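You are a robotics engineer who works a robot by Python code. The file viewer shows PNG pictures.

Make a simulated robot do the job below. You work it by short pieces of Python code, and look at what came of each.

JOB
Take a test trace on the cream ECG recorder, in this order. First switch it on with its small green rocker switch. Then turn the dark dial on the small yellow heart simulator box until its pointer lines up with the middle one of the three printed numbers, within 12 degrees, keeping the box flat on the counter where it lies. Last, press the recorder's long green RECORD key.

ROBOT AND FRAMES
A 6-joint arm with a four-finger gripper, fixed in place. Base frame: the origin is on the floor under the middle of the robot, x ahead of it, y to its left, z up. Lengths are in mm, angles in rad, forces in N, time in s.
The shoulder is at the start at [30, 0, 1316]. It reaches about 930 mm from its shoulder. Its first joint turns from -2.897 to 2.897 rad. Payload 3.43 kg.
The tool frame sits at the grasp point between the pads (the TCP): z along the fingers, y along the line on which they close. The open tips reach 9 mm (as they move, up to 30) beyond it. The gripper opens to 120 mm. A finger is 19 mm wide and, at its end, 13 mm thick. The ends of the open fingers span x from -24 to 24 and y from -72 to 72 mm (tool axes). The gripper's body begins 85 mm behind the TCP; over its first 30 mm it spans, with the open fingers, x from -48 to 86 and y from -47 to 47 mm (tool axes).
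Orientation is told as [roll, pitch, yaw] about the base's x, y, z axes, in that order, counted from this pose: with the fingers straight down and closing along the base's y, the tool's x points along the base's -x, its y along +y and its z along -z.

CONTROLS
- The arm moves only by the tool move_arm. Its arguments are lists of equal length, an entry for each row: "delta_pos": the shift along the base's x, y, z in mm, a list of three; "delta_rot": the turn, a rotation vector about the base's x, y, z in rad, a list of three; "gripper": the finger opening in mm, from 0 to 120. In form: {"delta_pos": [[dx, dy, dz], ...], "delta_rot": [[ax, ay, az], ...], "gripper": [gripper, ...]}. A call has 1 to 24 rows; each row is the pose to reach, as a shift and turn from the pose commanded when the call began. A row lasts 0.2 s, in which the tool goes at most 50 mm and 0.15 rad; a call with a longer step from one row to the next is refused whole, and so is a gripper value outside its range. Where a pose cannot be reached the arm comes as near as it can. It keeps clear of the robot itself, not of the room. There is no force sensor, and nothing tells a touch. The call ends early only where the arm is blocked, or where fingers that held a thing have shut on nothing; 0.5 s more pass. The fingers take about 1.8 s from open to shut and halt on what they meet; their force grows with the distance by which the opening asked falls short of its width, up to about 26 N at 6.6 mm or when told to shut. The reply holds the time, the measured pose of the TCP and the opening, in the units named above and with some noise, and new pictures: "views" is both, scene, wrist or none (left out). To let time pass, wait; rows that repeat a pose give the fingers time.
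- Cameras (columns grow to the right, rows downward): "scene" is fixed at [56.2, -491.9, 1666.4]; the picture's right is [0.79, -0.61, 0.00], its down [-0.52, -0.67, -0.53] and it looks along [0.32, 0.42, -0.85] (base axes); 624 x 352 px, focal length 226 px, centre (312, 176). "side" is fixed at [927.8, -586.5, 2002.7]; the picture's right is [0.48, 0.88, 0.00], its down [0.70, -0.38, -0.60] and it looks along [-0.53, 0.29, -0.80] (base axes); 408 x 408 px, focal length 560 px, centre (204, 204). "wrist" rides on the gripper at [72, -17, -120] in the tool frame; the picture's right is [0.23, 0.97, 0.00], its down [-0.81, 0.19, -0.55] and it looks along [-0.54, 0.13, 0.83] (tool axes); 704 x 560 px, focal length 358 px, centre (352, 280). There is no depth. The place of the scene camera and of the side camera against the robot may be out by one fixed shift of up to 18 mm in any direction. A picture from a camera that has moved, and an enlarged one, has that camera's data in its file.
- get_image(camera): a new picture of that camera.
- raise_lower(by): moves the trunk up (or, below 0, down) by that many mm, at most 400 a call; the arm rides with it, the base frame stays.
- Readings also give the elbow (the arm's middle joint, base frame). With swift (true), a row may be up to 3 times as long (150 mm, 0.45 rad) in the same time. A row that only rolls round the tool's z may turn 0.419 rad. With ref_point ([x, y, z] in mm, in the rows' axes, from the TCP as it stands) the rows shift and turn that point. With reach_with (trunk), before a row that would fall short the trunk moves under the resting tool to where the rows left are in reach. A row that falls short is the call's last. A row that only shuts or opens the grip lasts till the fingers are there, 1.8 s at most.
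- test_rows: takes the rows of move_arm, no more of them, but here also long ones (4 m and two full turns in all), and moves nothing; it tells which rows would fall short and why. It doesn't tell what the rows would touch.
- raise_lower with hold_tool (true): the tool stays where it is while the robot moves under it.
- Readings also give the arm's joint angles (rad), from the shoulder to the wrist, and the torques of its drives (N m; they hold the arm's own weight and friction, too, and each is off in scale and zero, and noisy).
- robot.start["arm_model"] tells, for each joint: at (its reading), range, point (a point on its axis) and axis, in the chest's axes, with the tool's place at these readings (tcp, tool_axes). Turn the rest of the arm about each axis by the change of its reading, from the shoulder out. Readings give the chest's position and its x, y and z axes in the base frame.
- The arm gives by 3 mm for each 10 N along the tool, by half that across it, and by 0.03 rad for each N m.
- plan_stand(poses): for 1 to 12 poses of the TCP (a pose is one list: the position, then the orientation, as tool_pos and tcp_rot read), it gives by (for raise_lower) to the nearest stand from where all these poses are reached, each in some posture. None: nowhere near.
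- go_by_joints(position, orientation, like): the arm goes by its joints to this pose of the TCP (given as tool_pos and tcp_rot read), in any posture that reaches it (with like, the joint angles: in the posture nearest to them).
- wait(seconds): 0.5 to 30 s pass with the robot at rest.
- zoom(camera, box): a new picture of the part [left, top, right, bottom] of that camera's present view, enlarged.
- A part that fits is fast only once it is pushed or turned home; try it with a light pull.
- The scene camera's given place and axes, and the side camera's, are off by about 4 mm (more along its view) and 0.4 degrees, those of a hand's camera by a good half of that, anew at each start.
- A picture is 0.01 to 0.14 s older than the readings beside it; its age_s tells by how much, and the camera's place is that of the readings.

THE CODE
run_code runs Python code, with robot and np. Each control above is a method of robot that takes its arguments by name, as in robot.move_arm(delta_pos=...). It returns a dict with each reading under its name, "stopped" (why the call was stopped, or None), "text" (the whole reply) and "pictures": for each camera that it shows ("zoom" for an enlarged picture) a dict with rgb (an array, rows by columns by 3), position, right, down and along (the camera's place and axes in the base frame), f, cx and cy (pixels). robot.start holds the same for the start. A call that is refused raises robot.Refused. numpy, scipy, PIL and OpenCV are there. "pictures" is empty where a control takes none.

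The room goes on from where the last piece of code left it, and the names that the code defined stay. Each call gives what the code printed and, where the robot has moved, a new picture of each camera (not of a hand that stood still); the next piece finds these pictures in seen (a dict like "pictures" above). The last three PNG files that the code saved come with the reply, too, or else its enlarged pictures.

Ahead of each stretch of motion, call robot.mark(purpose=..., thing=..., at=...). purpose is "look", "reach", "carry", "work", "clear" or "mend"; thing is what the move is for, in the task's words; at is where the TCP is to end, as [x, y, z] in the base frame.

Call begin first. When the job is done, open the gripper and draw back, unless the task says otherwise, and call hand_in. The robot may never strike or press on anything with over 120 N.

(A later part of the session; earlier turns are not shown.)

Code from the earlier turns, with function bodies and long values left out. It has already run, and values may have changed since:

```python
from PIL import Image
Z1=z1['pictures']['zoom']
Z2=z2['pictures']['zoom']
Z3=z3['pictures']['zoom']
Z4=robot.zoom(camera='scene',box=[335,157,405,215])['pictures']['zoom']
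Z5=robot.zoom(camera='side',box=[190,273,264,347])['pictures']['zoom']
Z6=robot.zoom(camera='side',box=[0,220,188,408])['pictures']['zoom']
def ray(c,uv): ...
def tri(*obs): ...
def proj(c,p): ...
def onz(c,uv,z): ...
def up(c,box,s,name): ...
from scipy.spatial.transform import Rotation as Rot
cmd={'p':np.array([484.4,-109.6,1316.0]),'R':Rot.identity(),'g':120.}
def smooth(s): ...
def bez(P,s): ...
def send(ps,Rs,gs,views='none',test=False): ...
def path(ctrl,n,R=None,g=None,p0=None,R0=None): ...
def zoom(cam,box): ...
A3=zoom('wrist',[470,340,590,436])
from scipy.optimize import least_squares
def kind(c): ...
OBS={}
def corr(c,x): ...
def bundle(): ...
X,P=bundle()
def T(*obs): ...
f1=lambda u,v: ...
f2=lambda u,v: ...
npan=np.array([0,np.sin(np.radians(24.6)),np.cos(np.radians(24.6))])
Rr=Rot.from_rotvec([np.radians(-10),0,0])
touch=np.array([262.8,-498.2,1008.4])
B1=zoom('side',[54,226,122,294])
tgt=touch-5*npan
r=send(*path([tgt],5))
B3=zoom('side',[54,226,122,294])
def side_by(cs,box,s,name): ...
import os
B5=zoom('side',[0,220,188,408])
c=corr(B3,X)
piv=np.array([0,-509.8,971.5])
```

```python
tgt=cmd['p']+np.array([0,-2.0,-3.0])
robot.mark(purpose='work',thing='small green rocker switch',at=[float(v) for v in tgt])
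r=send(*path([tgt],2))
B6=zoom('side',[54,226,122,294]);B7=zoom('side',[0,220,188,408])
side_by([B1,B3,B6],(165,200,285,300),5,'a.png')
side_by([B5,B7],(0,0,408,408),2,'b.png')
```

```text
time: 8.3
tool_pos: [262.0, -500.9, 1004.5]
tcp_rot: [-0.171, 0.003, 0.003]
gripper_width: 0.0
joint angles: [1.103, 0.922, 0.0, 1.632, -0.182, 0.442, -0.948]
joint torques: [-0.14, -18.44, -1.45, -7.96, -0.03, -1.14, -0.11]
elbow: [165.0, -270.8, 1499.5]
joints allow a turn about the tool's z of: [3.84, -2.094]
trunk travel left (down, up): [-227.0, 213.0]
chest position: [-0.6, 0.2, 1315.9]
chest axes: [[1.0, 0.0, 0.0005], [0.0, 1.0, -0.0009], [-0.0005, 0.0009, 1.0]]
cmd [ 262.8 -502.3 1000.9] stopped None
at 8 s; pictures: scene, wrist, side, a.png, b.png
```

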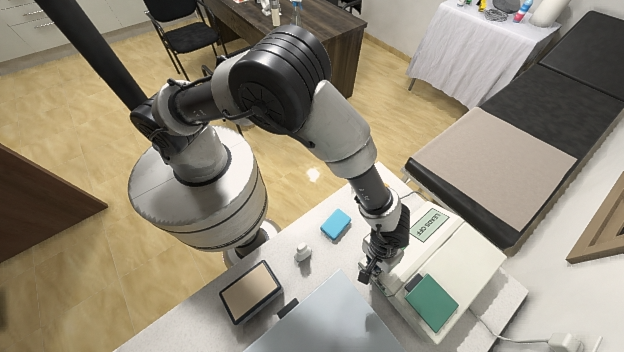

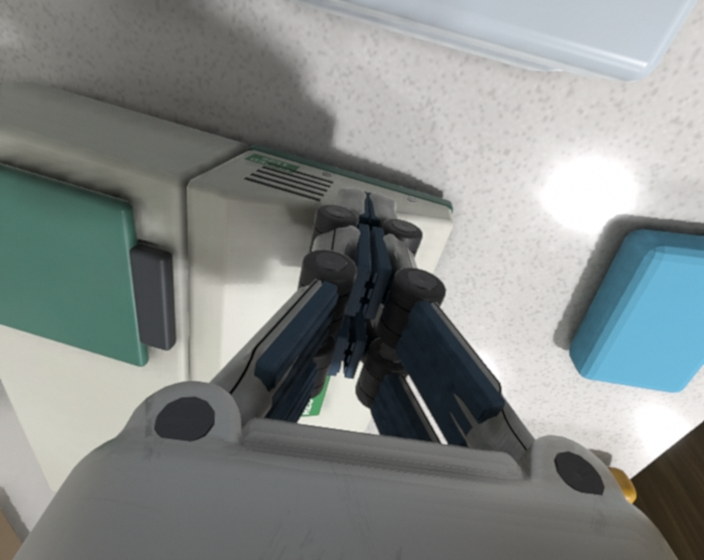

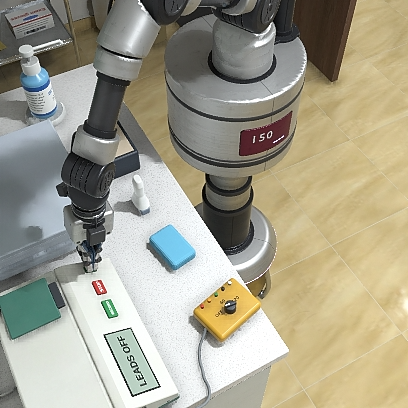

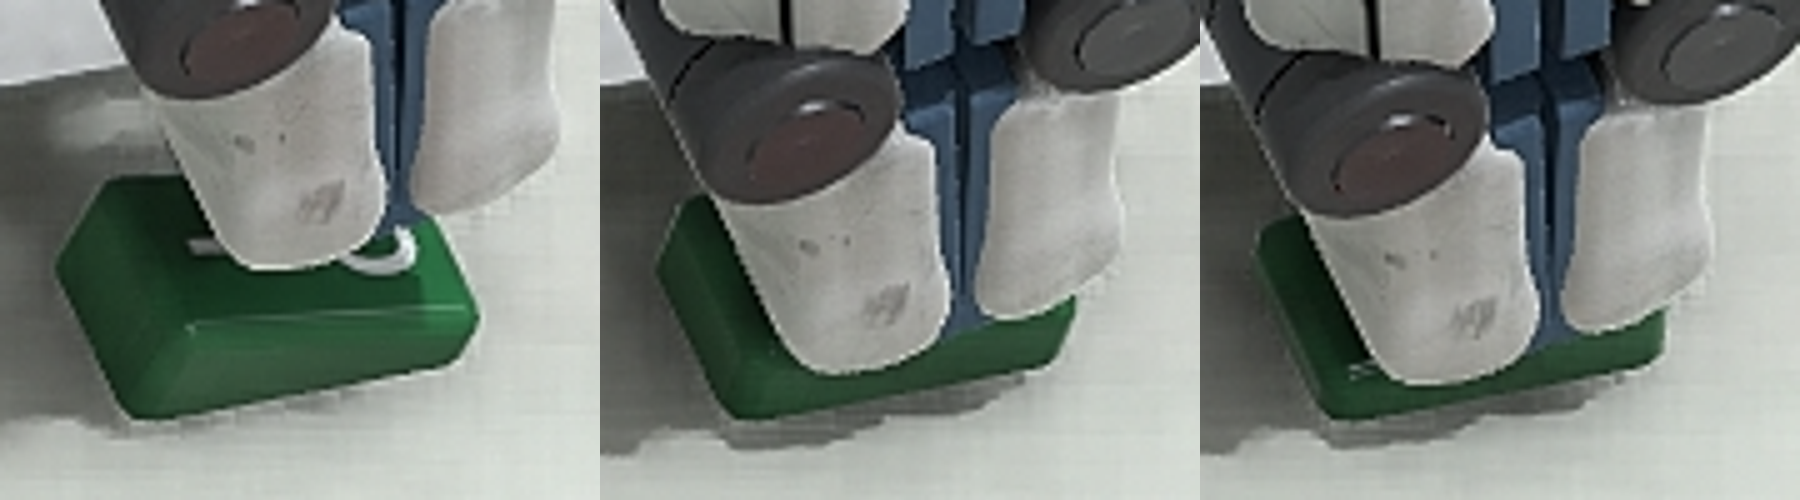

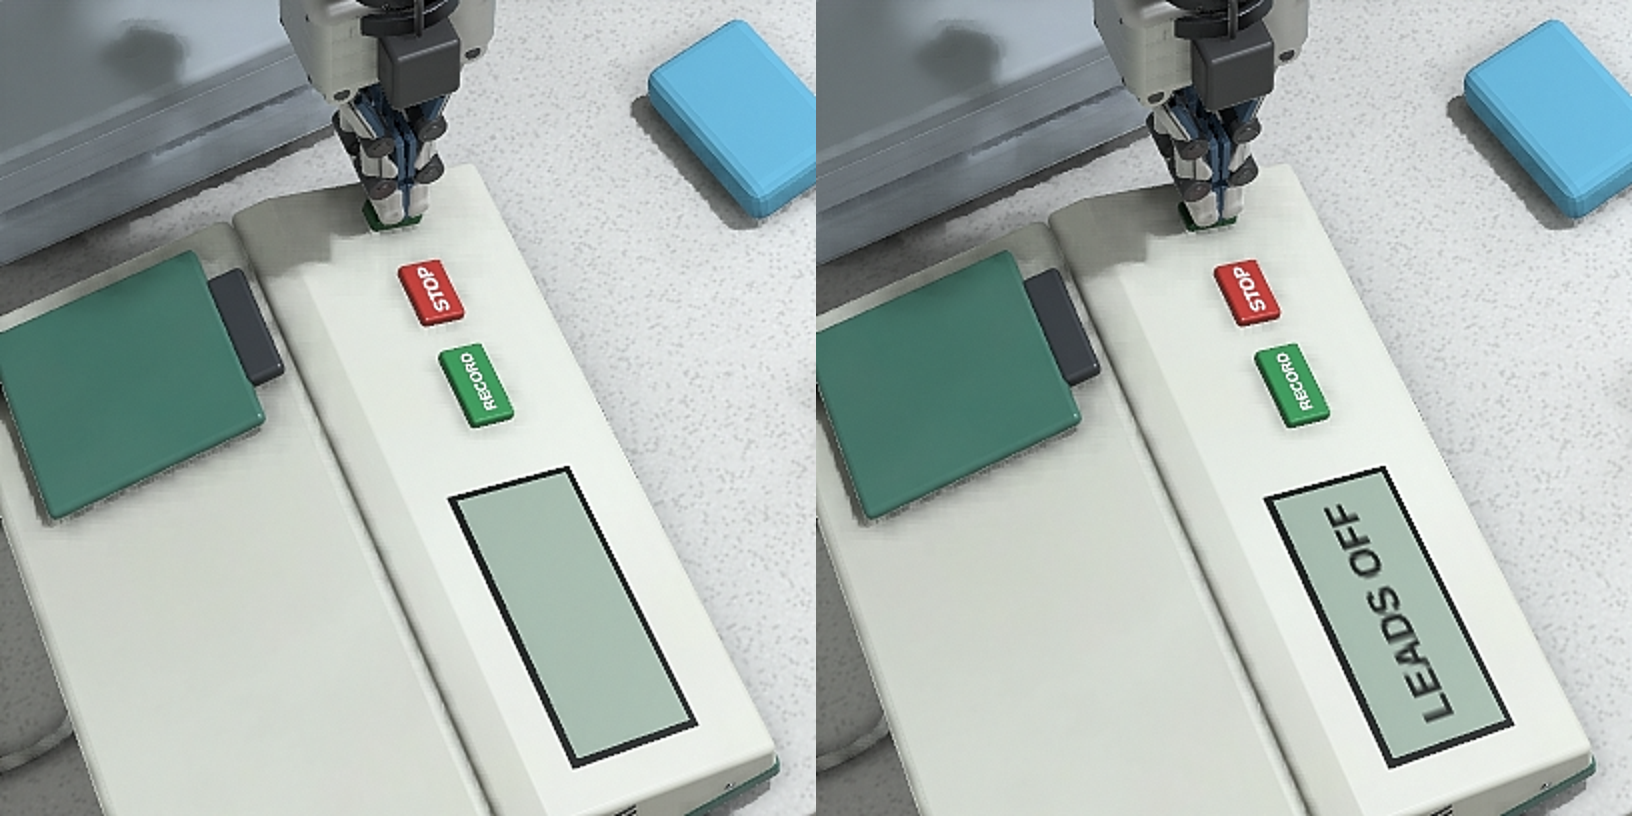

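```python
up(Z4,(265,110,385,215),7,'a.png');up(Z5,(130,115,290,255),6,'b.png');up(Z3,(190,190,490,410),3,'c.png')
```

```text
at 8 s; pictures: a.png, b.png, c.png
```

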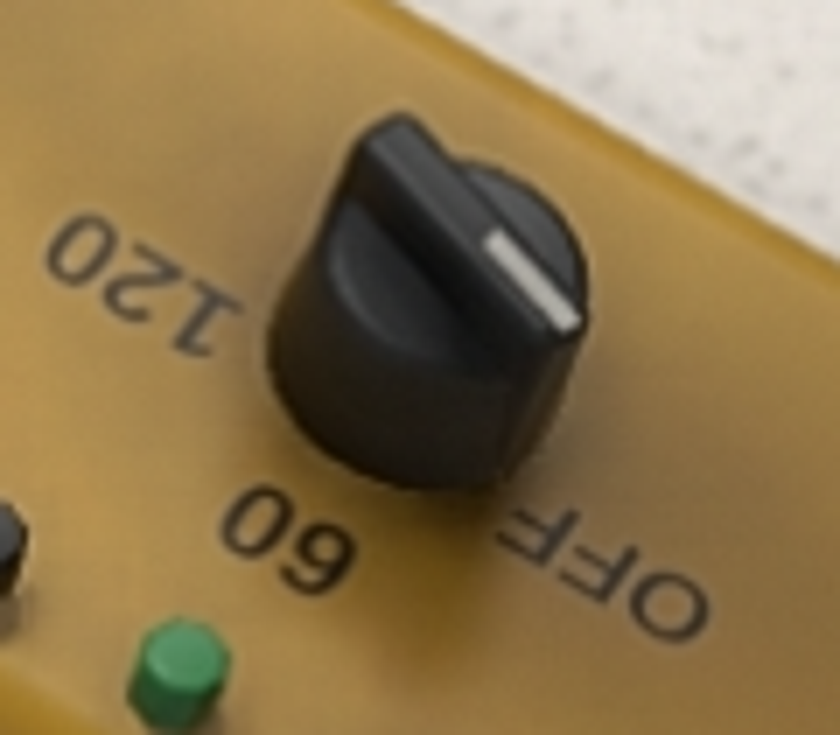

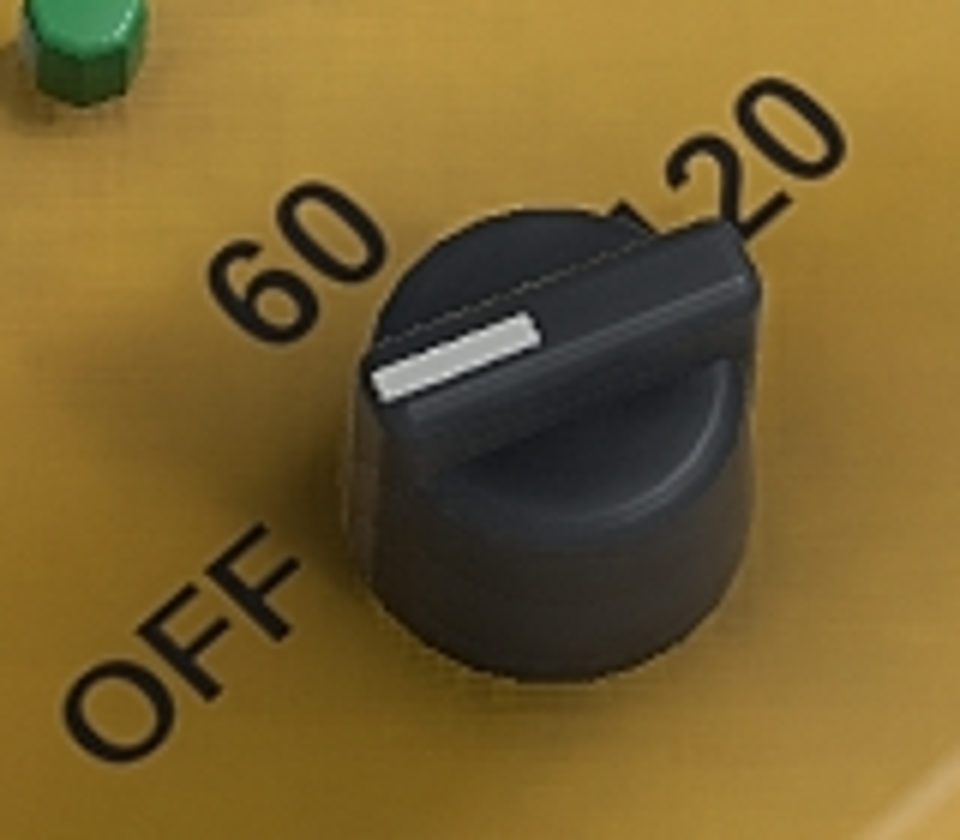

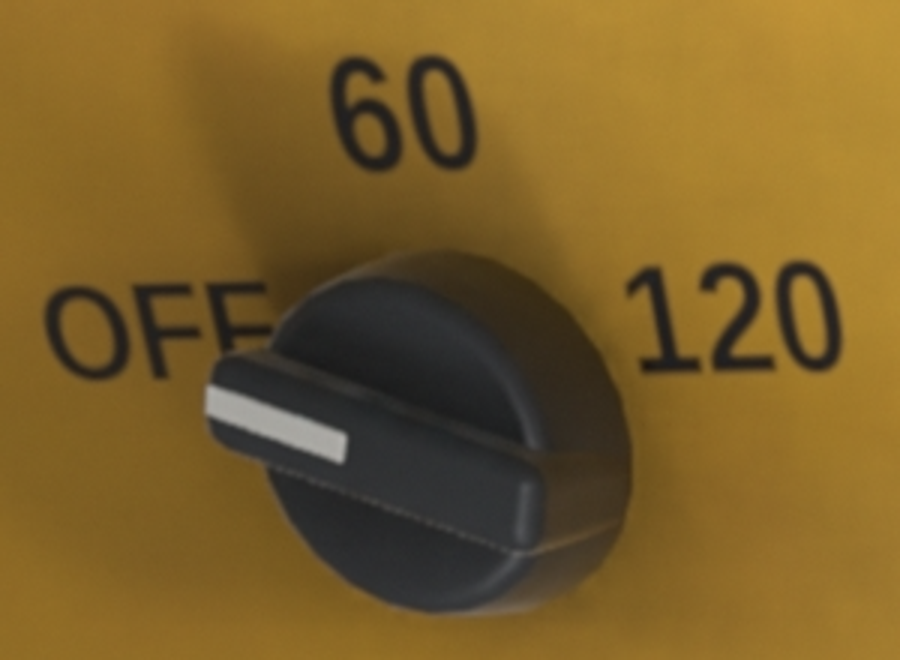

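```python
g4=lambda u,v:(Z4,(265+u/7,110+v/7));g5=lambda u,v:(Z5,(130+u/6,115+v/6));g3=lambda u,v:(Z3,(190+u/3,190+v/3))
po=T(g4(570,324),g5(378,388),g3(207,400));pi_=T(g4(492,238),g5(534,328),g3(346,449));tail=T(g4(385,125),g5(742,252),g3(535,510))
n60=T(g4(288,540),g5(297,262),g3(404,114));oO=T(g4(672,608),g5(118,712),g3(88,333));z0=T(g4(78,250),g5(790,130),g3(808,316))
print(po,pi_,tail,n60,oO,z0)
zb=np.mean([n60[0][2],oO[0][2],z0[0][2]]);zt=(po[0][2]+pi_[0][2])/2
O=lambda o,z:onz(corr(o[0],X),o[1],z)
ang=lambda v:np.degrees(np.arctan2(v[1],v[0]))
for a,b in ((g4(570,324),g4(492,238)),(g5(378,388),g5(534,328)),(g3(207,400),g3(346,449))): print('ptr',ang(O(a,zt)-O(b,zt)))
base=[g4(268,350),g4(300,430),g4(370,480),g4(440,490),g5(400,625),g5(470,668),g5(555,683),g5(650,660),g5(725,590),g5(750,520),g3(440,250),g3(520,275),g3(590,345),g3(628,440)]
pts=np.array([O(o,zb) for o in base])[:,:2]
s=least_squares(lambda x:np.linalg.norm(pts-x[:2],axis=1)-x[2],[486,-288,13]);print('base circle',s.x,s.fun)
kc=s.x[:2]
print('mid bar',(po[0]+tail[0])/2,'60 angle',ang(n60[0][:2]-kc),'OFF',ang(O(g3(160,331),zb)[:2]-kc),'120',ang(O(g3(735,318),zb)[:2]-kc),'row',ang(P['red']-P['white']))
print('bar width',np.linalg.norm(O(g3(400,408),zt)-O(g3(400,515),zt)))
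print('shoulder',T(g5(735,365),g3(530,560)))
for k in ('red','orange','green','black','white'): print(k,np.linalg.norm(P[k][:2]-kc))
```

```text
(array([ 485. , -299.3,  968.3]), [0.1, 0.1, 0.0]) (array([ 486.1, -288.9,  968.1]), [0.3, 0.2, 0.1]) (array([ 487.3, -274.8,  967.3]), [0.6, 0.3, 0.4]) (array([ 464.7, -292.8,  943.9]), [0.2, 0.2, 0.0]) (array([ 486.3, -317.9,  943.6]), [0.3, 0.2, 0.1]) (array([ 471.4, -260.6,  943.6]), [0.1, 0.2, 0.1])
ptr -95.52747696032225
ptr -95.78829822945144
ptr -94.88595670317683
base circle [ 486.3 -287.1   12.8] [-0.2 -0.1  0.2  0.  -0.1 -0.1 -0.1  0.   0.1  0.3  0.2  0.1 -0.2 -0.1]
mid bar [ 486.2 -287.   967.8] 60 angle -165.0201149180986 OFF -93.37395897150174 120 122.92369926218372 row -75.26785205856382
bar width 7.536340596619632
shoulder (array([ 491.5, -276.9,  961.4]), [0.2, 0.2])
red 58.08726465853458
orange 46.855944163604946
green 42.44159438366441
black 46.91308859671236
white 58.5323138865871
at 8 s; pictures: none, as the robot has not moved
```

```python
Rz=lambda d:Rot.from_rotvec([0,0,np.radians(d)])
lift=cmd['p']+30*npan
hov=np.array([486.3,-287.1,1022])
pa=path([lift],3)
pb=path([lift+60*npan,hov+[0,0,70],hov],17,R=Rz(84.7),g=40,p0=lift)
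print(send(pa[0]+pb[0],pa[1]+pb[1],pa[2]+pb[2],test=True)['text'])
pb=(pb[0],pb[1],[0,0,0,14,24,34]+[40]*11)
robot.mark(purpose='clear',thing='small green rocker switch',at=[float(v) for v in lift])
r=send(*pa)
robot.mark(purpose='reach',thing='dark dial on the yellow heart simulator box',at=[float(v) for v in hov])
r=send(*pb)
C1=zoom('wrist',[270,90,490,265]);C2=zoom('side',[180,250,280,350]);C3=zoom('side',[66,252,134,326])
```

```text
every row is in reach
time: 9.3
tool_pos: [263.3, -492.1, 1027.3]
tcp_rot: [-0.171, 0.003, 0.001]
gripper_width: 0.0
joint angles: [1.093, 0.853, 0.0, 1.688, -0.182, 0.454, -0.939]
joint torques: [-0.73, -20.94, -0.26, -7.69, -0.06, -0.21, -0.07]
elbow: [165.1, -255.4, 1521.8]
joints allow a turn about the tool's z of: [3.84, -2.094]
trunk travel left (down, up): [-227.0, 213.0]
chest position: [-0.4, -0.5, 1315.4]
chest axes: [[1.0, 0.0, 0.0], [0.0, 1.0, 0.0], [0.0, 0.0, 1.0]]
cmd [ 262.8 -489.8 1028.1] stopped None
time: 13.2
tool_pos: [486.0, -288.1, 1021.7]
tcp_rot: [0.001, -0.002, 1.477]
gripper_width: 39.8
joint angles: [0.564, 0.923, 0.0, 1.534, 0.002, 0.686, -2.042]
joint torques: [-0.19, -22.28, -0.99, -7.51, -0.05, -0.13, 0.0]
elbow: [288.1, -160.6, 1500.0]
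joints allow a turn about the tool's z of: [5.061, -0.873]
trunk travel left (down, up): [-227.0, 213.0]
chest position: [-0.4, -0.7, 1315.4]
chest axes: [[1.0, 0.0, 0.0], [0.0, 1.0, 0.0002], [0.0, -0.0002, 1.0]]
cmd [ 486.3 -287.1 1022. ] stopped None
at 13 s; pictures: scene, wrist, side, 041_zoom.png, 042_zoom.png, 043_zoom.png
```

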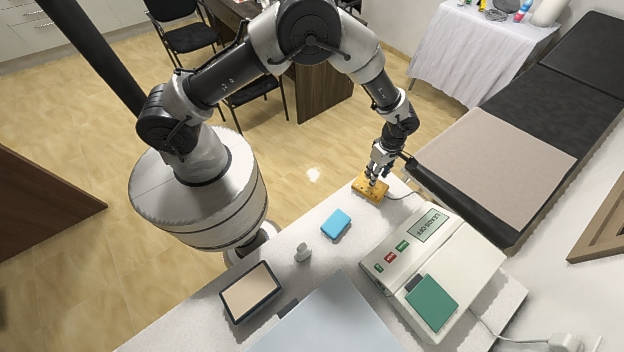

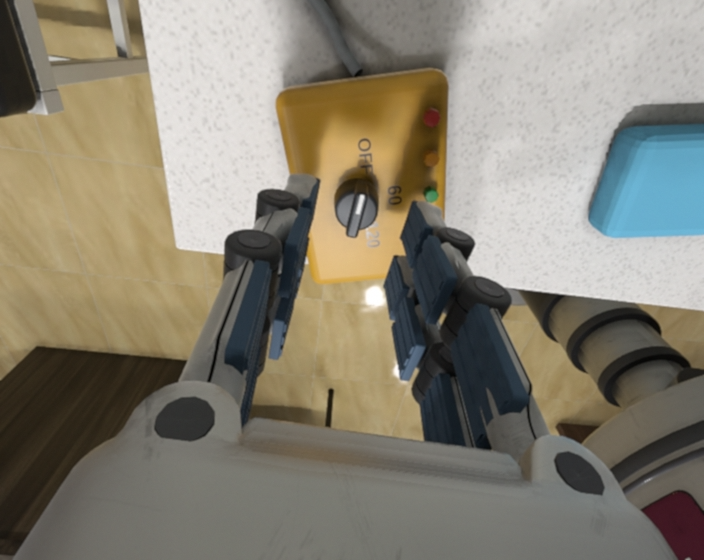

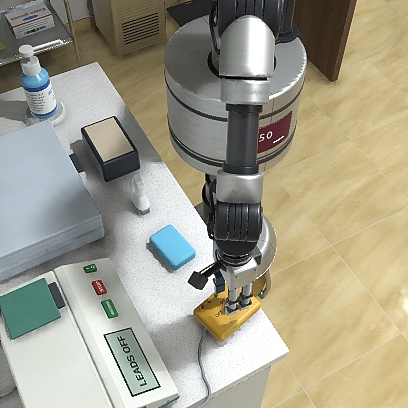

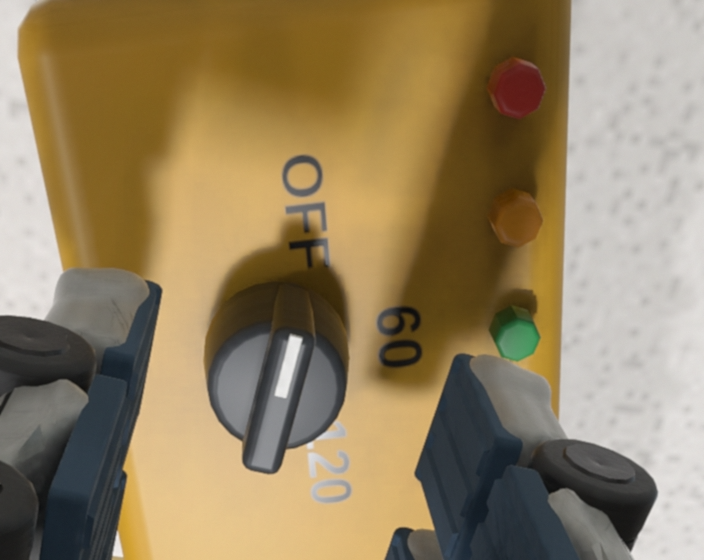

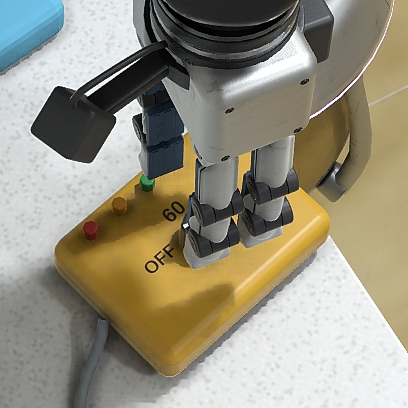

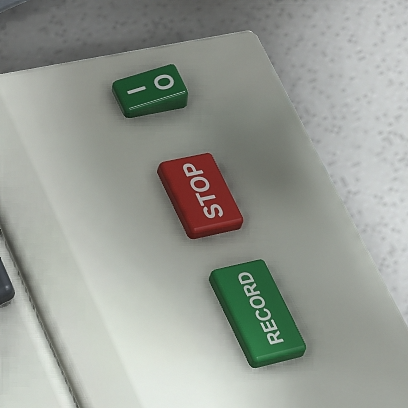

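```python
OBS['ptr_out']=[g4(570,324),g5(378,388),g3(207,400),(C1,(295.5,335.5))]
OBS['ptr_in']=[g4(492,238),g5(534,328),g3(346,449),(C1,(281,396.5))]
OBS['60']=[g4(288,540),g5(297,262),g3(404,114),(C1,(400,337))]
OBS['oO']=[g4(672,608),g5(118,712),g3(88,333),(C1,(302,175))]
OBS['z0']=[g4(78,250),g5(790,130),g3(808,316),(C1,(331,491)),(A3,(334,420))]
OBS['red'].append((C1,(519,88)));OBS['orange'].append((C1,(518,220)));OBS['green'].append((C1,(517,338)))
print([ (k,proj(corr(C1,X),P[k])) for k in ('ptr_out','ptr_in','60','red','green')])
X,P=bundle()
zb=np.mean([P[k][2] for k in ('60','oO','z0')]);zt=(P['ptr_out'][2]+P['ptr_in'][2])/2
pts=np.array([O(o,zb) for o in base])[:,:2]
s=least_squares(lambda x:np.linalg.norm(pts-x[:2],axis=1)-x[2],[486,-288,13]);print('base circle',s.x,zb,zt)
print('bar mid from wrist',(O((C1,(295.5,333)),zt)+O((C1,(260,472)),zt-1))/2)
# pad corners in tool frame
tp=np.array(r['tool_pos'])
for uv in ((160,286),(456,355),(397,530)):
    for L in (27,30): print(uv,L,Rz(-84.7).apply(O((C1,uv),tp[2]-L)-tp))
```

```text
[('ptr_out', array([280. , 323.1])), ('ptr_in', array([266.3, 382.9])), ('60', array([385.9, 326.7])), ('red', array([506.4,  78.4])), ('green', array([506.2, 327.5]))]
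cost 13.885185569517397 83 shift [-9.3  3.6  3.4] norm [-1.2  0.4  0.4 -0.4 -0.2 -0.8  0.8  0.2  0.4 -0.   0.2  0.5 -0.3 -0.4
 -0.5 -0.5 -0.6 -0.3  2.   0.5 -1.3] tip [23.7 26. ] [1.  2.6]
red [ 453.  -336.3  949.6] [0.6 0.4 2. ]
orange [ 447.9 -317.   949.7] [0.6 0.4 2. ]
green [ 442.8 -297.7  949.8] [0.5 0.4 2. ]
black [ 437.8 -278.5  950. ] [0.6 0.5 2. ]
white [ 432.6 -259.1  950.1] [0.6 0.5 2. ]
60 [ 462.3 -292.8  943.7] [0.6 0.5 2.1]
ptr_out [ 482.7 -299.2  968.2] [0.6 0.5 2.1]
ptr_in [ 483.6 -288.8  968. ] [0.6 0.5 2.1]
Iend [ 274.7 -513.   982.2] [0.6 0.5 2.1]
rc [ 268.4 -515.9  982.5] [0.6 0.5 2.1]
I [ 275.3 -510.3  980.1] [0.7 0.6 2.2]
O [ 275.3 -501.1  973.5] [0.7 0.6 2.2]
STOP [ 325.6 -508.   976.3] [0.7 0.6 2.2]
REC [ 380.4 -507.1  975.4] [0.7 0.6 2.2]
lid1 [ 267.8 -601.8  998.6] [0.8 0.8 2.4]
lid2 [ 363.7 -601.7  998.8] [1.  0.8 2.2]
lid3 [ 363.2 -697.6 1000.3] [1.  1.  2.1]
lat1 [ 287.  -585.2  999. ] [0.9 0.8 2.4]
lat2 [ 343.9 -585.2  999.3] [1.  0.8 2.3]
oO [ 484.  -317.8  943.4] [0.6 0.5 2.1]
z0 [ 468.9 -260.6  943.1] [0.6 0.5 2. ]
base circle [ 483.9 -287.1   12.7] 943.3947259372602 968.089511512137
bar mid from wrist [ 483.6 -286.7  967.6]
(160, 286) 27 [-22.7 -19.4 -27. ]
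(160, 286) 30 [-21.7 -19.5 -30. ]
(456, 355) 27 [-22.7  21.2 -27. ]
(456, 355) 30 [-21.8  22.  -30. ]
(397, 530) 27 [  5.   21.4 -27. ]
(397, 530) 30 [  6.6  22.2 -30. ]
at 13 s; pictures: none, as the robot has not moved
```

```python
gp=np.array([484.5,-286.3,981.0])
robot.mark(purpose='reach',thing='dark dial on the yellow heart simulator box',at=[float(v) for v in gp])
ps,Rs,gs=path([gp+[0,0,20],gp],5)
ps+= [gp];Rs+=[Rs[-1]];gs+=[17]
r=send(ps,Rs,gs)
D1=zoom('wrist',[270,130,490,305]);D2=zoom('side',[180,250,280,350]);D3=zoom('scene',[335,157,405,215])
```

```text
time: 15.2
tool_pos: [483.9, -286.1, 982.1]
tcp_rot: [-0.001, -0.002, 1.475]
gripper_width: 23.7
joint angles: [0.564, 1.005, 0.0, 1.522, 0.003, 0.614, -2.044]
joint torques: [-0.36, -21.28, -1.13, -6.02, -0.17, 0.38, -0.01]
elbow: [301.9, -169.7, 1474.3]
joints allow a turn about the tool's z of: [5.061, -0.873]
trunk travel left (down, up): [-227.0, 213.0]
chest position: [-0.2, -0.5, 1315.4]
chest axes: [[1.0, 0.0, -0.0002], [0.0, 1.0, 0.0], [0.0002, 0.0, 1.0]]
cmd [ 484.5 -286.3  981. ] stopped None
at 15 s; pictures: scene, wrist, side, 046_zoom.png, 047_zoom.png, 048_zoom.png
```

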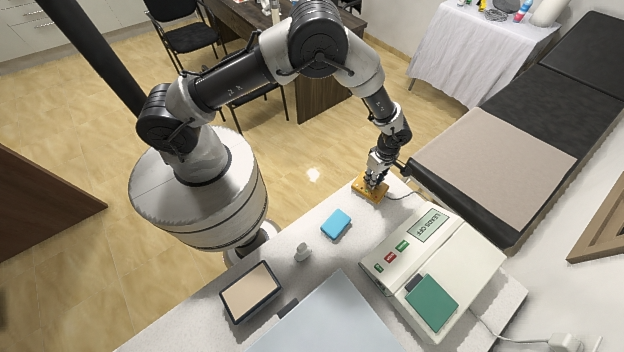

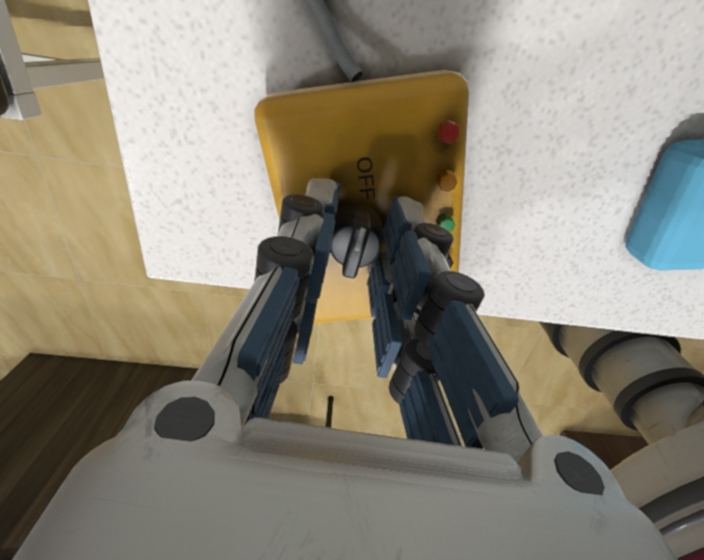

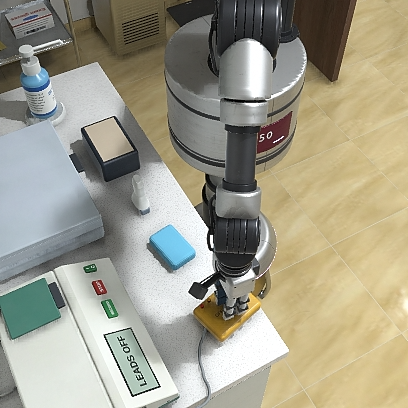

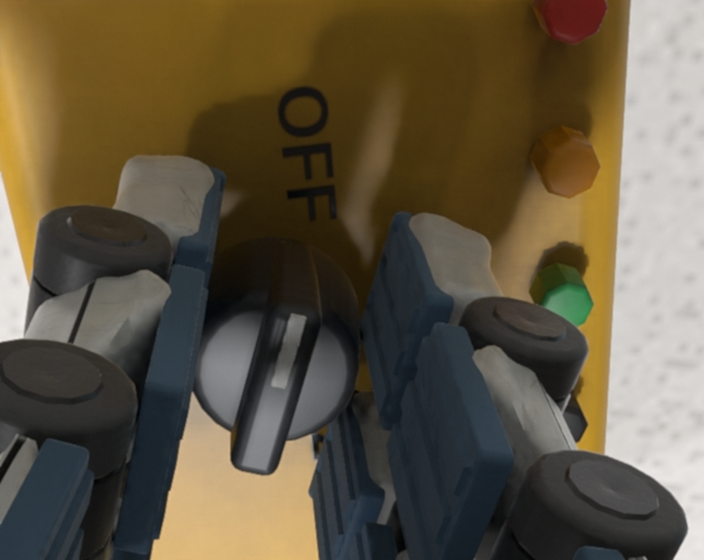

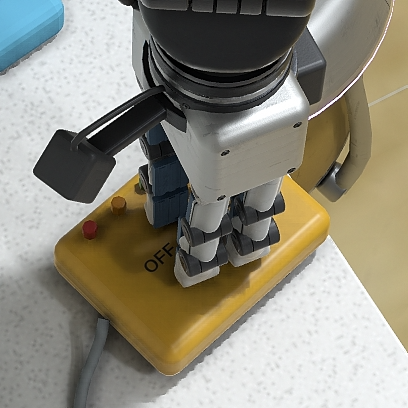

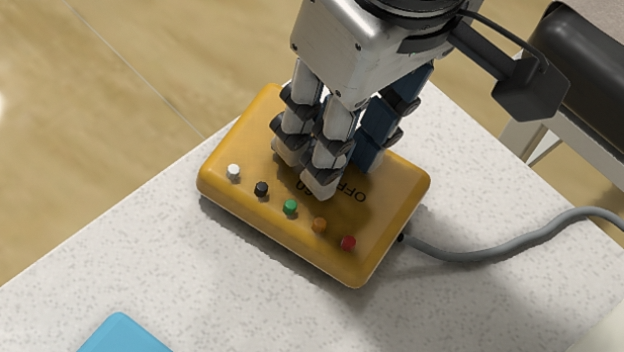

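```python
robot.mark(purpose='work',thing='dark dial on the yellow heart simulator box',at=[float(v) for v in gp])
r=send(*path([gp],4,R=Rz(84.7-20)))
E1=zoom('wrist',[270,130,490,305]);E2=zoom('side',[180,250,280,350]);E3=zoom('scene',[335,157,405,215])
```

```text
time: 16.9
tool_pos: [485.5, -286.9, 981.4]
tcp_rot: [-0.001, -0.003, 1.134]
gripper_width: 23.7
joint angles: [0.565, 1.005, 0.0, 1.518, 0.007, 0.618, -1.702]
joint torques: [0.13, -23.66, -1.08, -7.61, -0.03, 0.06, -0.14]
elbow: [300.6, -173.5, 1474.8]
joints allow a turn about the tool's z of: [4.712, -1.222]
trunk travel left (down, up): [-227.0, 213.0]
chest position: [-0.2, -0.6, 1315.4]
chest axes: [[1.0, 0.0, -0.0002], [0.0, 1.0, 0.0001], [0.0002, -0.0001, 1.0]]
cmd [ 484.5 -286.3  981. ] stopped None
at 17 s; pictures: scene, wrist, side, 051_zoom.png, 052_zoom.png, 053_zoom.png
```

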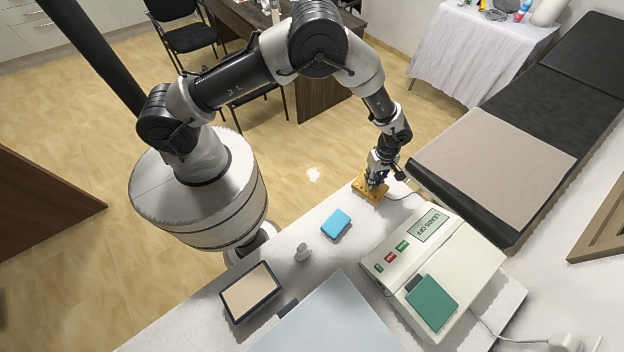

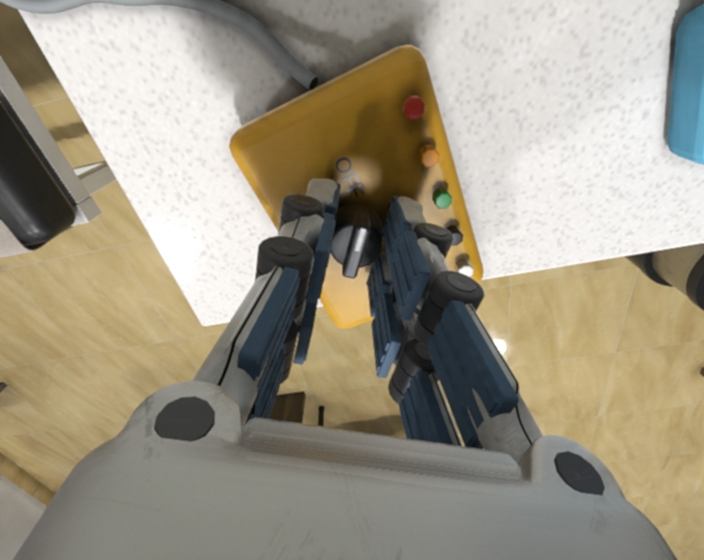

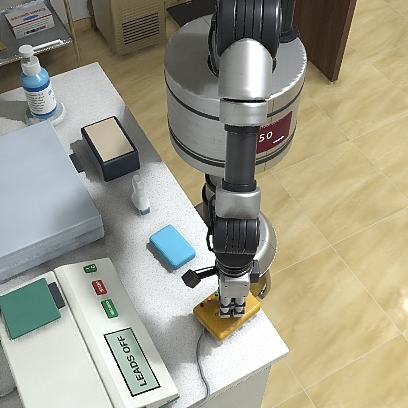

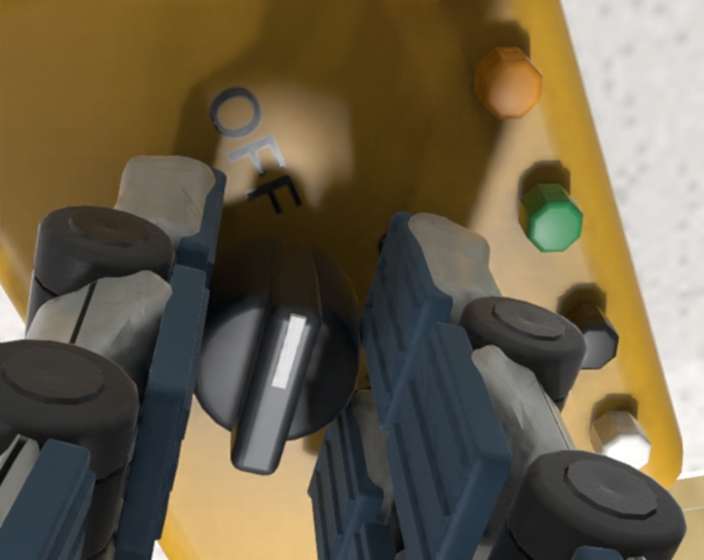

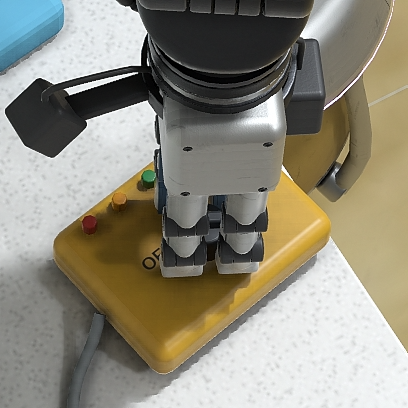

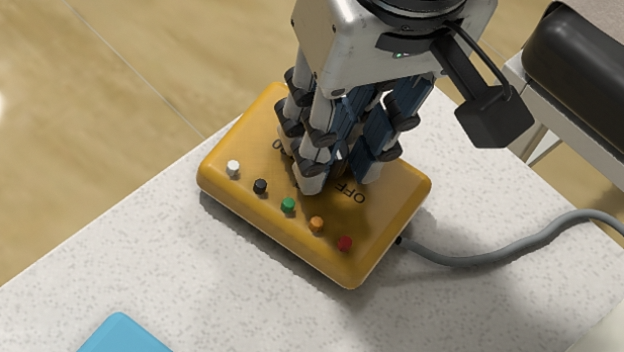

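```python
zp=P['red'][2]
def boxang(c,red,white): 
    a,b=O((c,red),zp),O((c,white),zp);return round(ang(a-b)-90,1),(a+b)/2
print(boxang(Z4,(349,241),(233,170)),boxang(D3,(348.5,241.5),(233,170.5)),boxang(E3,(345,242),(233,167)))
print(boxang(E1,(510,88),(627,446)), 'ptr',ang(O((E1,(298,316)),zt)-O((E1,(281,388)),zt)))
```

```text
(np.float64(-165.0), array([ 442.6, -297.5,  949.6])) (np.float64(-165.1), array([ 442.2, -297.6,  949.6])) (np.float64(-167.7), array([ 442.1, -296.2,  949.6]))
(np.float64(-167.2), array([ 439.3, -287.3,  949.6])) ptr -112.86753377823405
at 17 s; pictures: none, as the robot has not moved
```

```python
gp2=gp+[0,0,-2.0]
robot.mark(purpose='work',thing='dark dial on the yellow heart simulator box',at=[float(v) for v in gp2])
ps,Rs,gs=path([gp2],9,R=Rz(11.5))
r=send([gp2]*9,Rs,gs)
F1=zoom('wrist',[250,70,520,285]);F2=zoom('side',[90,250,280,408]);F3=zoom('scene',[335,157,405,215])
```

```text
time: 19.0
tool_pos: [484.4, -287.0, 980.6]
tcp_rot: [0.002, 0.002, 0.203]
gripper_width: 23.7
joint angles: [0.564, 1.005, 0.0, 1.52, 0.0, 0.616, -0.768]
joint torques: [-0.35, -22.77, -1.1, -7.75, -0.19, -0.02, -0.04]
elbow: [297.0, -168.0, 1473.1]
joints allow a turn about the tool's z of: [3.665, -2.269]
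trunk travel left (down, up): [-227.0, 213.0]
chest position: [-0.2, -0.7, 1315.4]
chest axes: [[1.0, 0.0, -0.0002], [0.0, 1.0, 0.0002], [0.0002, -0.0002, 1.0]]
cmd [ 484.5 -286.3  979. ] stopped None
at 19 s; pictures: scene, wrist, side, 056_zoom.png, 057_zoom.png, 058_zoom.png
```

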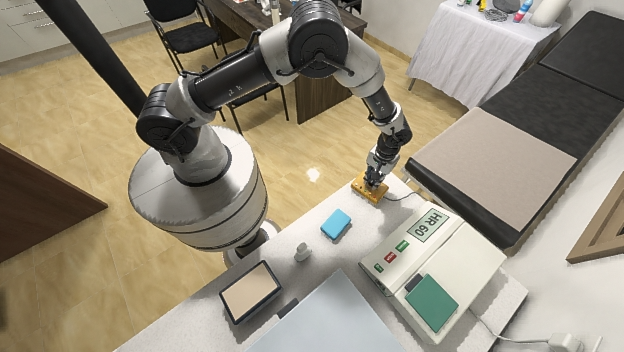

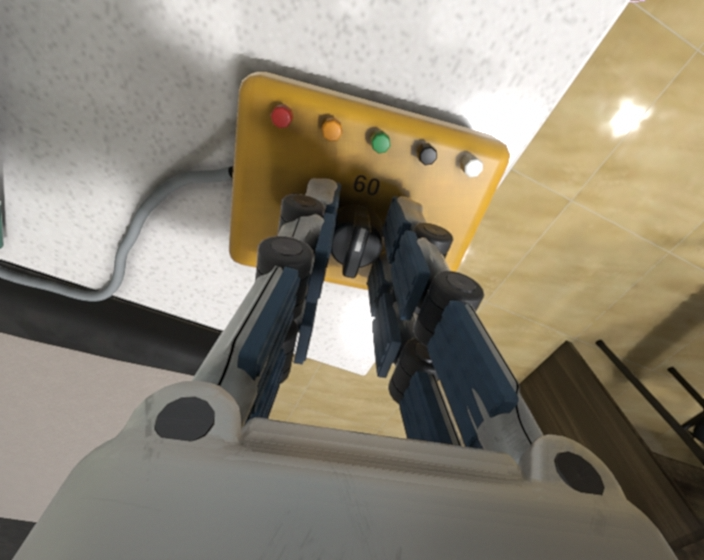

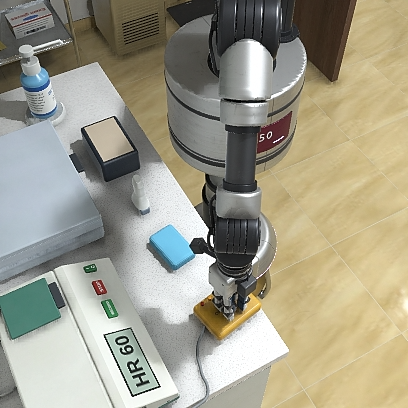

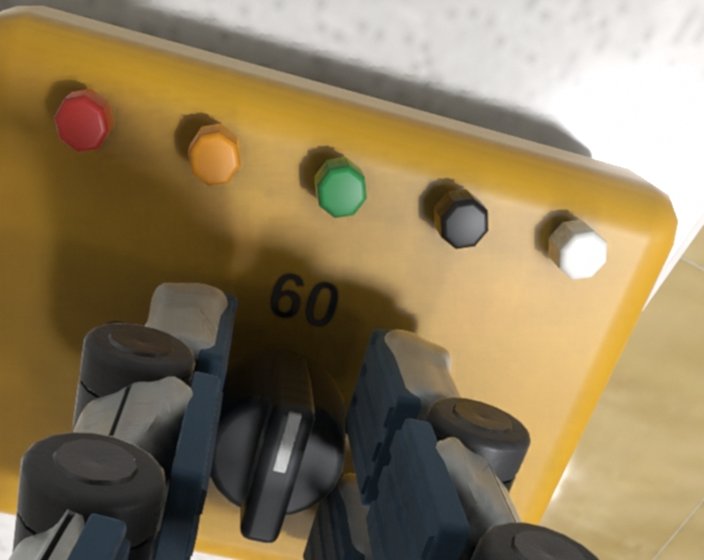

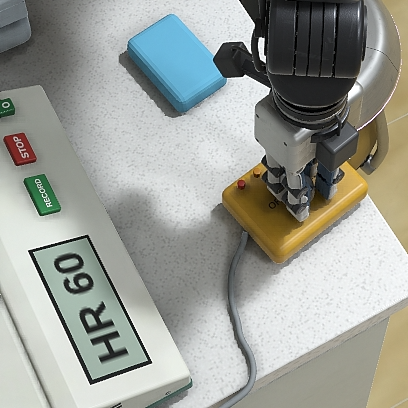

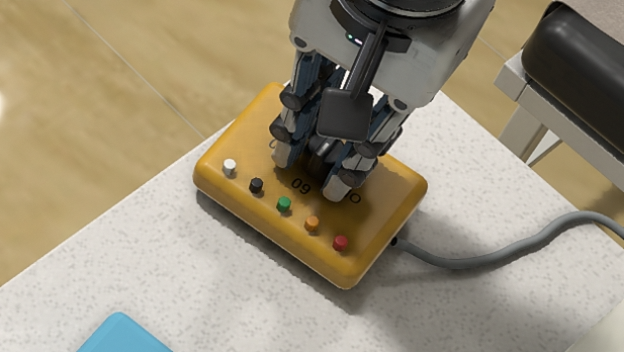

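```python
print(boxang(F3,(340.5,242),(229,165.5)),boxang(F1,(82,122),(580,252)))
a,b=O((F1,(294,414)),zt),O((F1,(280,472)),zt);c=O((F1,(258,541)),zt-1)
print('ptr',ang(a-b),ang(a-c),'60',ang(O((F1,(304,300)),zb)-(a+c)/2),(a+c)/2)
print(T((Z1,(313,131)),(Z2,(264,261))),T((Z1,(363,86)),(Z2,(305,345))),T((Z1,(397,109)),(Z2,(254,358))),T((Z1,(347,155)),(Z2,(213,272))))
print(T((Z1,(289,155)),(Z2,(243,217))),T((Z1,(322,178)),(Z2,(193,229))))
```

```text
(np.float64(-168.5), array([ 440.5, -294.3,  949.6])) (np.float64(-168.6), array([ 440.7, -295.1,  949.6]))
ptr -166.28711613847872 -168.05674068247046 60 -167.73185169073898 [ 482.4 -286.4  967.6]
(array([ 360.7, -498. ,  970.2]), [0.2, 0.2]) (array([ 399.5, -498.2,  971. ]), [0.0, 0.0]) (array([ 399.8, -516.9,  979.5]), [0.1, 0.1]) (array([ 361. , -516.8,  979.5]), [0.3, 0.3])
(array([ 340.8, -498.3,  971.7]), [0.2, 0.2]) (array([ 341.6, -516.6,  980.5]), [0.4, 0.4])
at 19 s; pictures: none, as the robot has not moved
```

```python
key=np.array([381.3,-506.8,975.2])
Rk=Rot.from_rotvec([np.radians(-24),0,0])
ktouch=key+27*npan
kpre=ktouch+12*npan
lift=gp2+[0,0,40]
pa=path([lift],4,g=38)
pa=([gp2+[0,0,0]]+pa[0],[cmd['R']]+pa[1],[38]+pa[2])
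pb=path([lift+[0,0,55],kpre+70*npan,kpre],14,R=Rk,g=0,p0=lift)
pb=(pb[0],pb[1],[38,38,30,20,10]+[0]*9)
t=send(pa[0]+pb[0],pa[1]+pb[1],pa[2]+pb[2],test=True)['text'];print(t)
if 'every row is in reach' in t:
    robot.mark(purpose='clear',thing='dark dial on the yellow heart simulator box',at=[float(v) for v in lift])
    r=send(*pa)
    if r['stopped'] is None:
        G0=zoom('wrist',[250,70,520,285])
        robot.mark(purpose='reach',thing='long green RECORD key',at=[float(v) for v in kpre])
        r=send(*pb)
        G1=zoom('side',[70,265,150,345]);G2=zoom('side',[190,273,264,347])
```

```text
every row is in reach
time: 21.2
tool_pos: [485.2, -286.1, 1019.5]
tcp_rot: [0.002, 0.004, 0.202]
gripper_width: 37.8
joint angles: [0.562, 0.925, 0.0, 1.543, 0.0, 0.677, -0.766]
joint torques: [0.21, -20.91, -1.25, -7.7, -0.06, -0.18, -0.02]
elbow: [286.2, -162.4, 1503.6]
joints allow a turn about the tool's z of: [3.665, -2.269]
trunk travel left (down, up): [-227.0, 213.0]
chest position: [-0.4, -0.5, 1315.4]
chest axes: [[1.0, 0.0, 0.0], [0.0, 1.0, 0.0], [0.0, 0.0, 1.0]]
cmd [ 484.5 -286.3 1019. ] stopped None
time: 24.3
tool_pos: [380.7, -491.5, 1011.4]
tcp_rot: [-0.414, 0.001, 0.002]
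gripper_width: 0.0
joint angles: [0.84, 0.963, 0.0, 1.583, -0.792, 0.389, -0.129]
joint torques: [-0.88, -22.08, -1.23, -7.54, -0.49, -0.24, 0.02]
elbow: [236.9, -235.0, 1483.9]
joints allow a turn about the tool's z of: [3.142, -2.793]
trunk travel left (down, up): [-227.0, 213.0]
chest position: [-0.4, -0.5, 1315.4]
chest axes: [[1.0, 0.0, 0.0], [0.0, 1.0, 0.0], [0.0, 0.0, 1.0]]
cmd [ 381.3 -490.6 1010.7] stopped None
at 24 s; pictures: scene, wrist, side, 062_zoom.png, 064_zoom.png, 065_zoom.png
```

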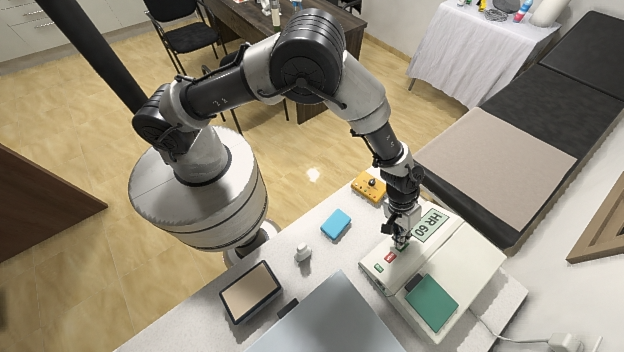

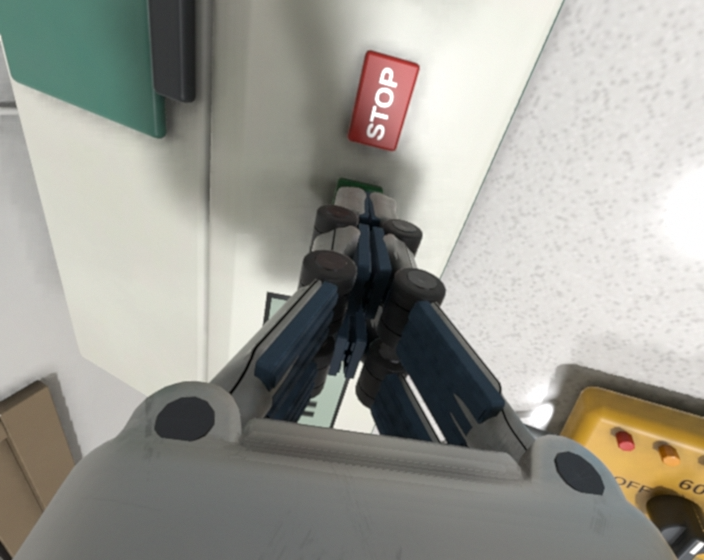

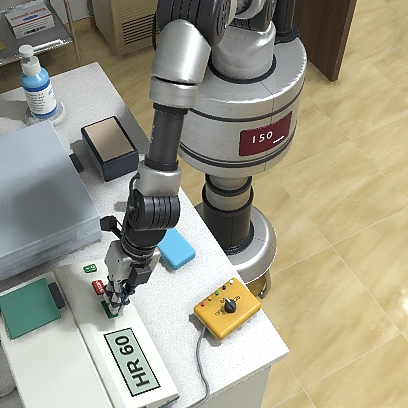

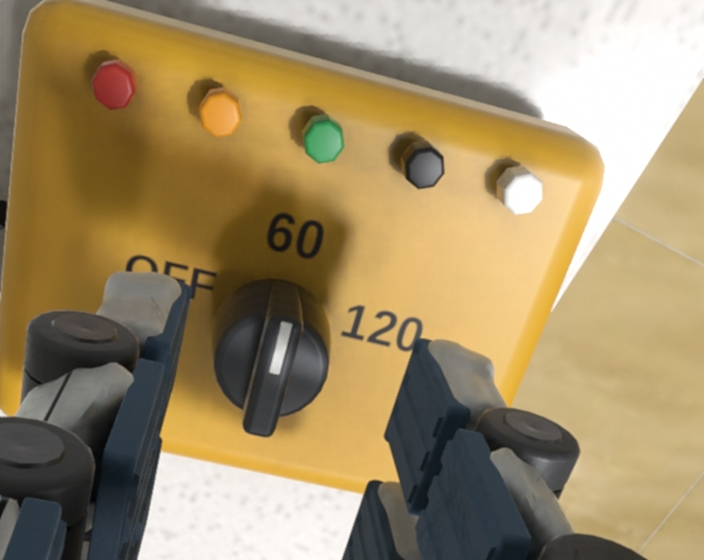

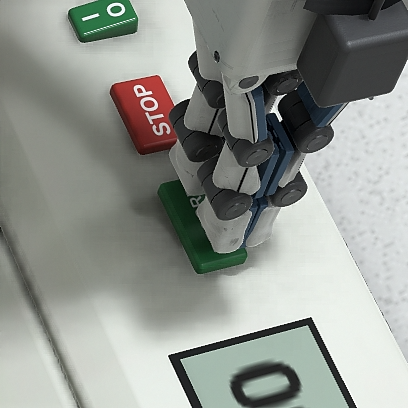

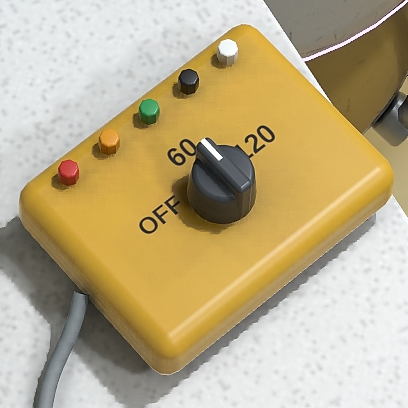

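```python
w=corr(seen['wrist'],X)
e=[proj(w,[360,-517.5,979.5]),proj(w,[360,-497.3,970.2])];print(e)
print(boxang(G2,(68,169),(228,49)),ang(O((G2,(202,140)),zt)-O((G2,(221,158)),zt)))
if np.linalg.norm((e[0]+e[1])/2-[361,182.5])<7:
    tgt=ktouch-6*npan
    robot.mark(purpose='work',thing='long green RECORD key',at=[float(v) for v in tgt])
    r=send(*path([tgt],5))
    H1=zoom('side',[70,265,150,345]);H2=zoom('side',[0,220,188,408])
```

```text
[array([336.5, 184. ]), array([383.5, 194.8])]
(np.float64(-168.7), array([ 441. , -294.2,  949.6])) -165.51007134854285
at 24 s; pictures: none, as the robot has not moved
```

```python
G3=zoom('wrist',[260,35,490,218])
w=corr(G3,X)
for p in ([360,-517.5,979.5],[360,-497.3,970.2],[341.5,-498,971.2],[341.5,-517,980]): print(proj(w,p),proj(w,np.array(p)-5*npan))
print(proj(w,P['STOP']))
```

```text
[234.3 456. ] [235.  445.3]
[378.2 489.1] [375.3 477.7]
[408.1 366.2] [404.3 357.3]
[264.1 330.6] [264.  322.5]
[363.  226.7]
at 24 s; pictures: 067_zoom.png
```

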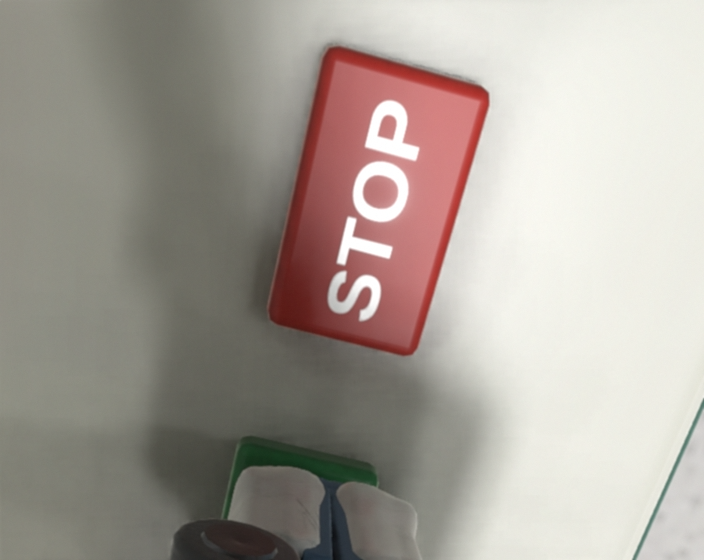

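```python
tgt=ktouch-6*npan
robot.mark(purpose='work',thing='long green RECORD key',at=[float(v) for v in tgt])
r=send(*path([tgt],5))
H1=zoom('side',[70,265,150,345]);H2=zoom('side',[0,220,188,408])
```

```text
time: 25.7
tool_pos: [382.0, -497.3, 998.2]
tcp_rot: [-0.421, -0.002, 0.002]
gripper_width: 0.0
joint angles: [0.846, 1.004, 0.0, 1.55, -0.819, 0.379, -0.108]
joint torques: [0.44, -18.42, -0.92, -6.77, -0.41, -0.27, -0.14]
elbow: [241.5, -236.1, 1475.4]
joints allow a turn about the tool's z of: [3.142, -2.793]
trunk travel left (down, up): [-227.0, 213.0]
chest position: [0.1, 1.9, 1315.1]
chest axes: [[1.0, 0.0, 0.0003], [0.0, 1.0, -0.0007], [-0.0003, 0.0007, 1.0]]
cmd [ 381.3 -498.1  994.3] stopped None
at 26 s; pictures: scene, wrist, side, 069_zoom.png, 070_zoom.png
```

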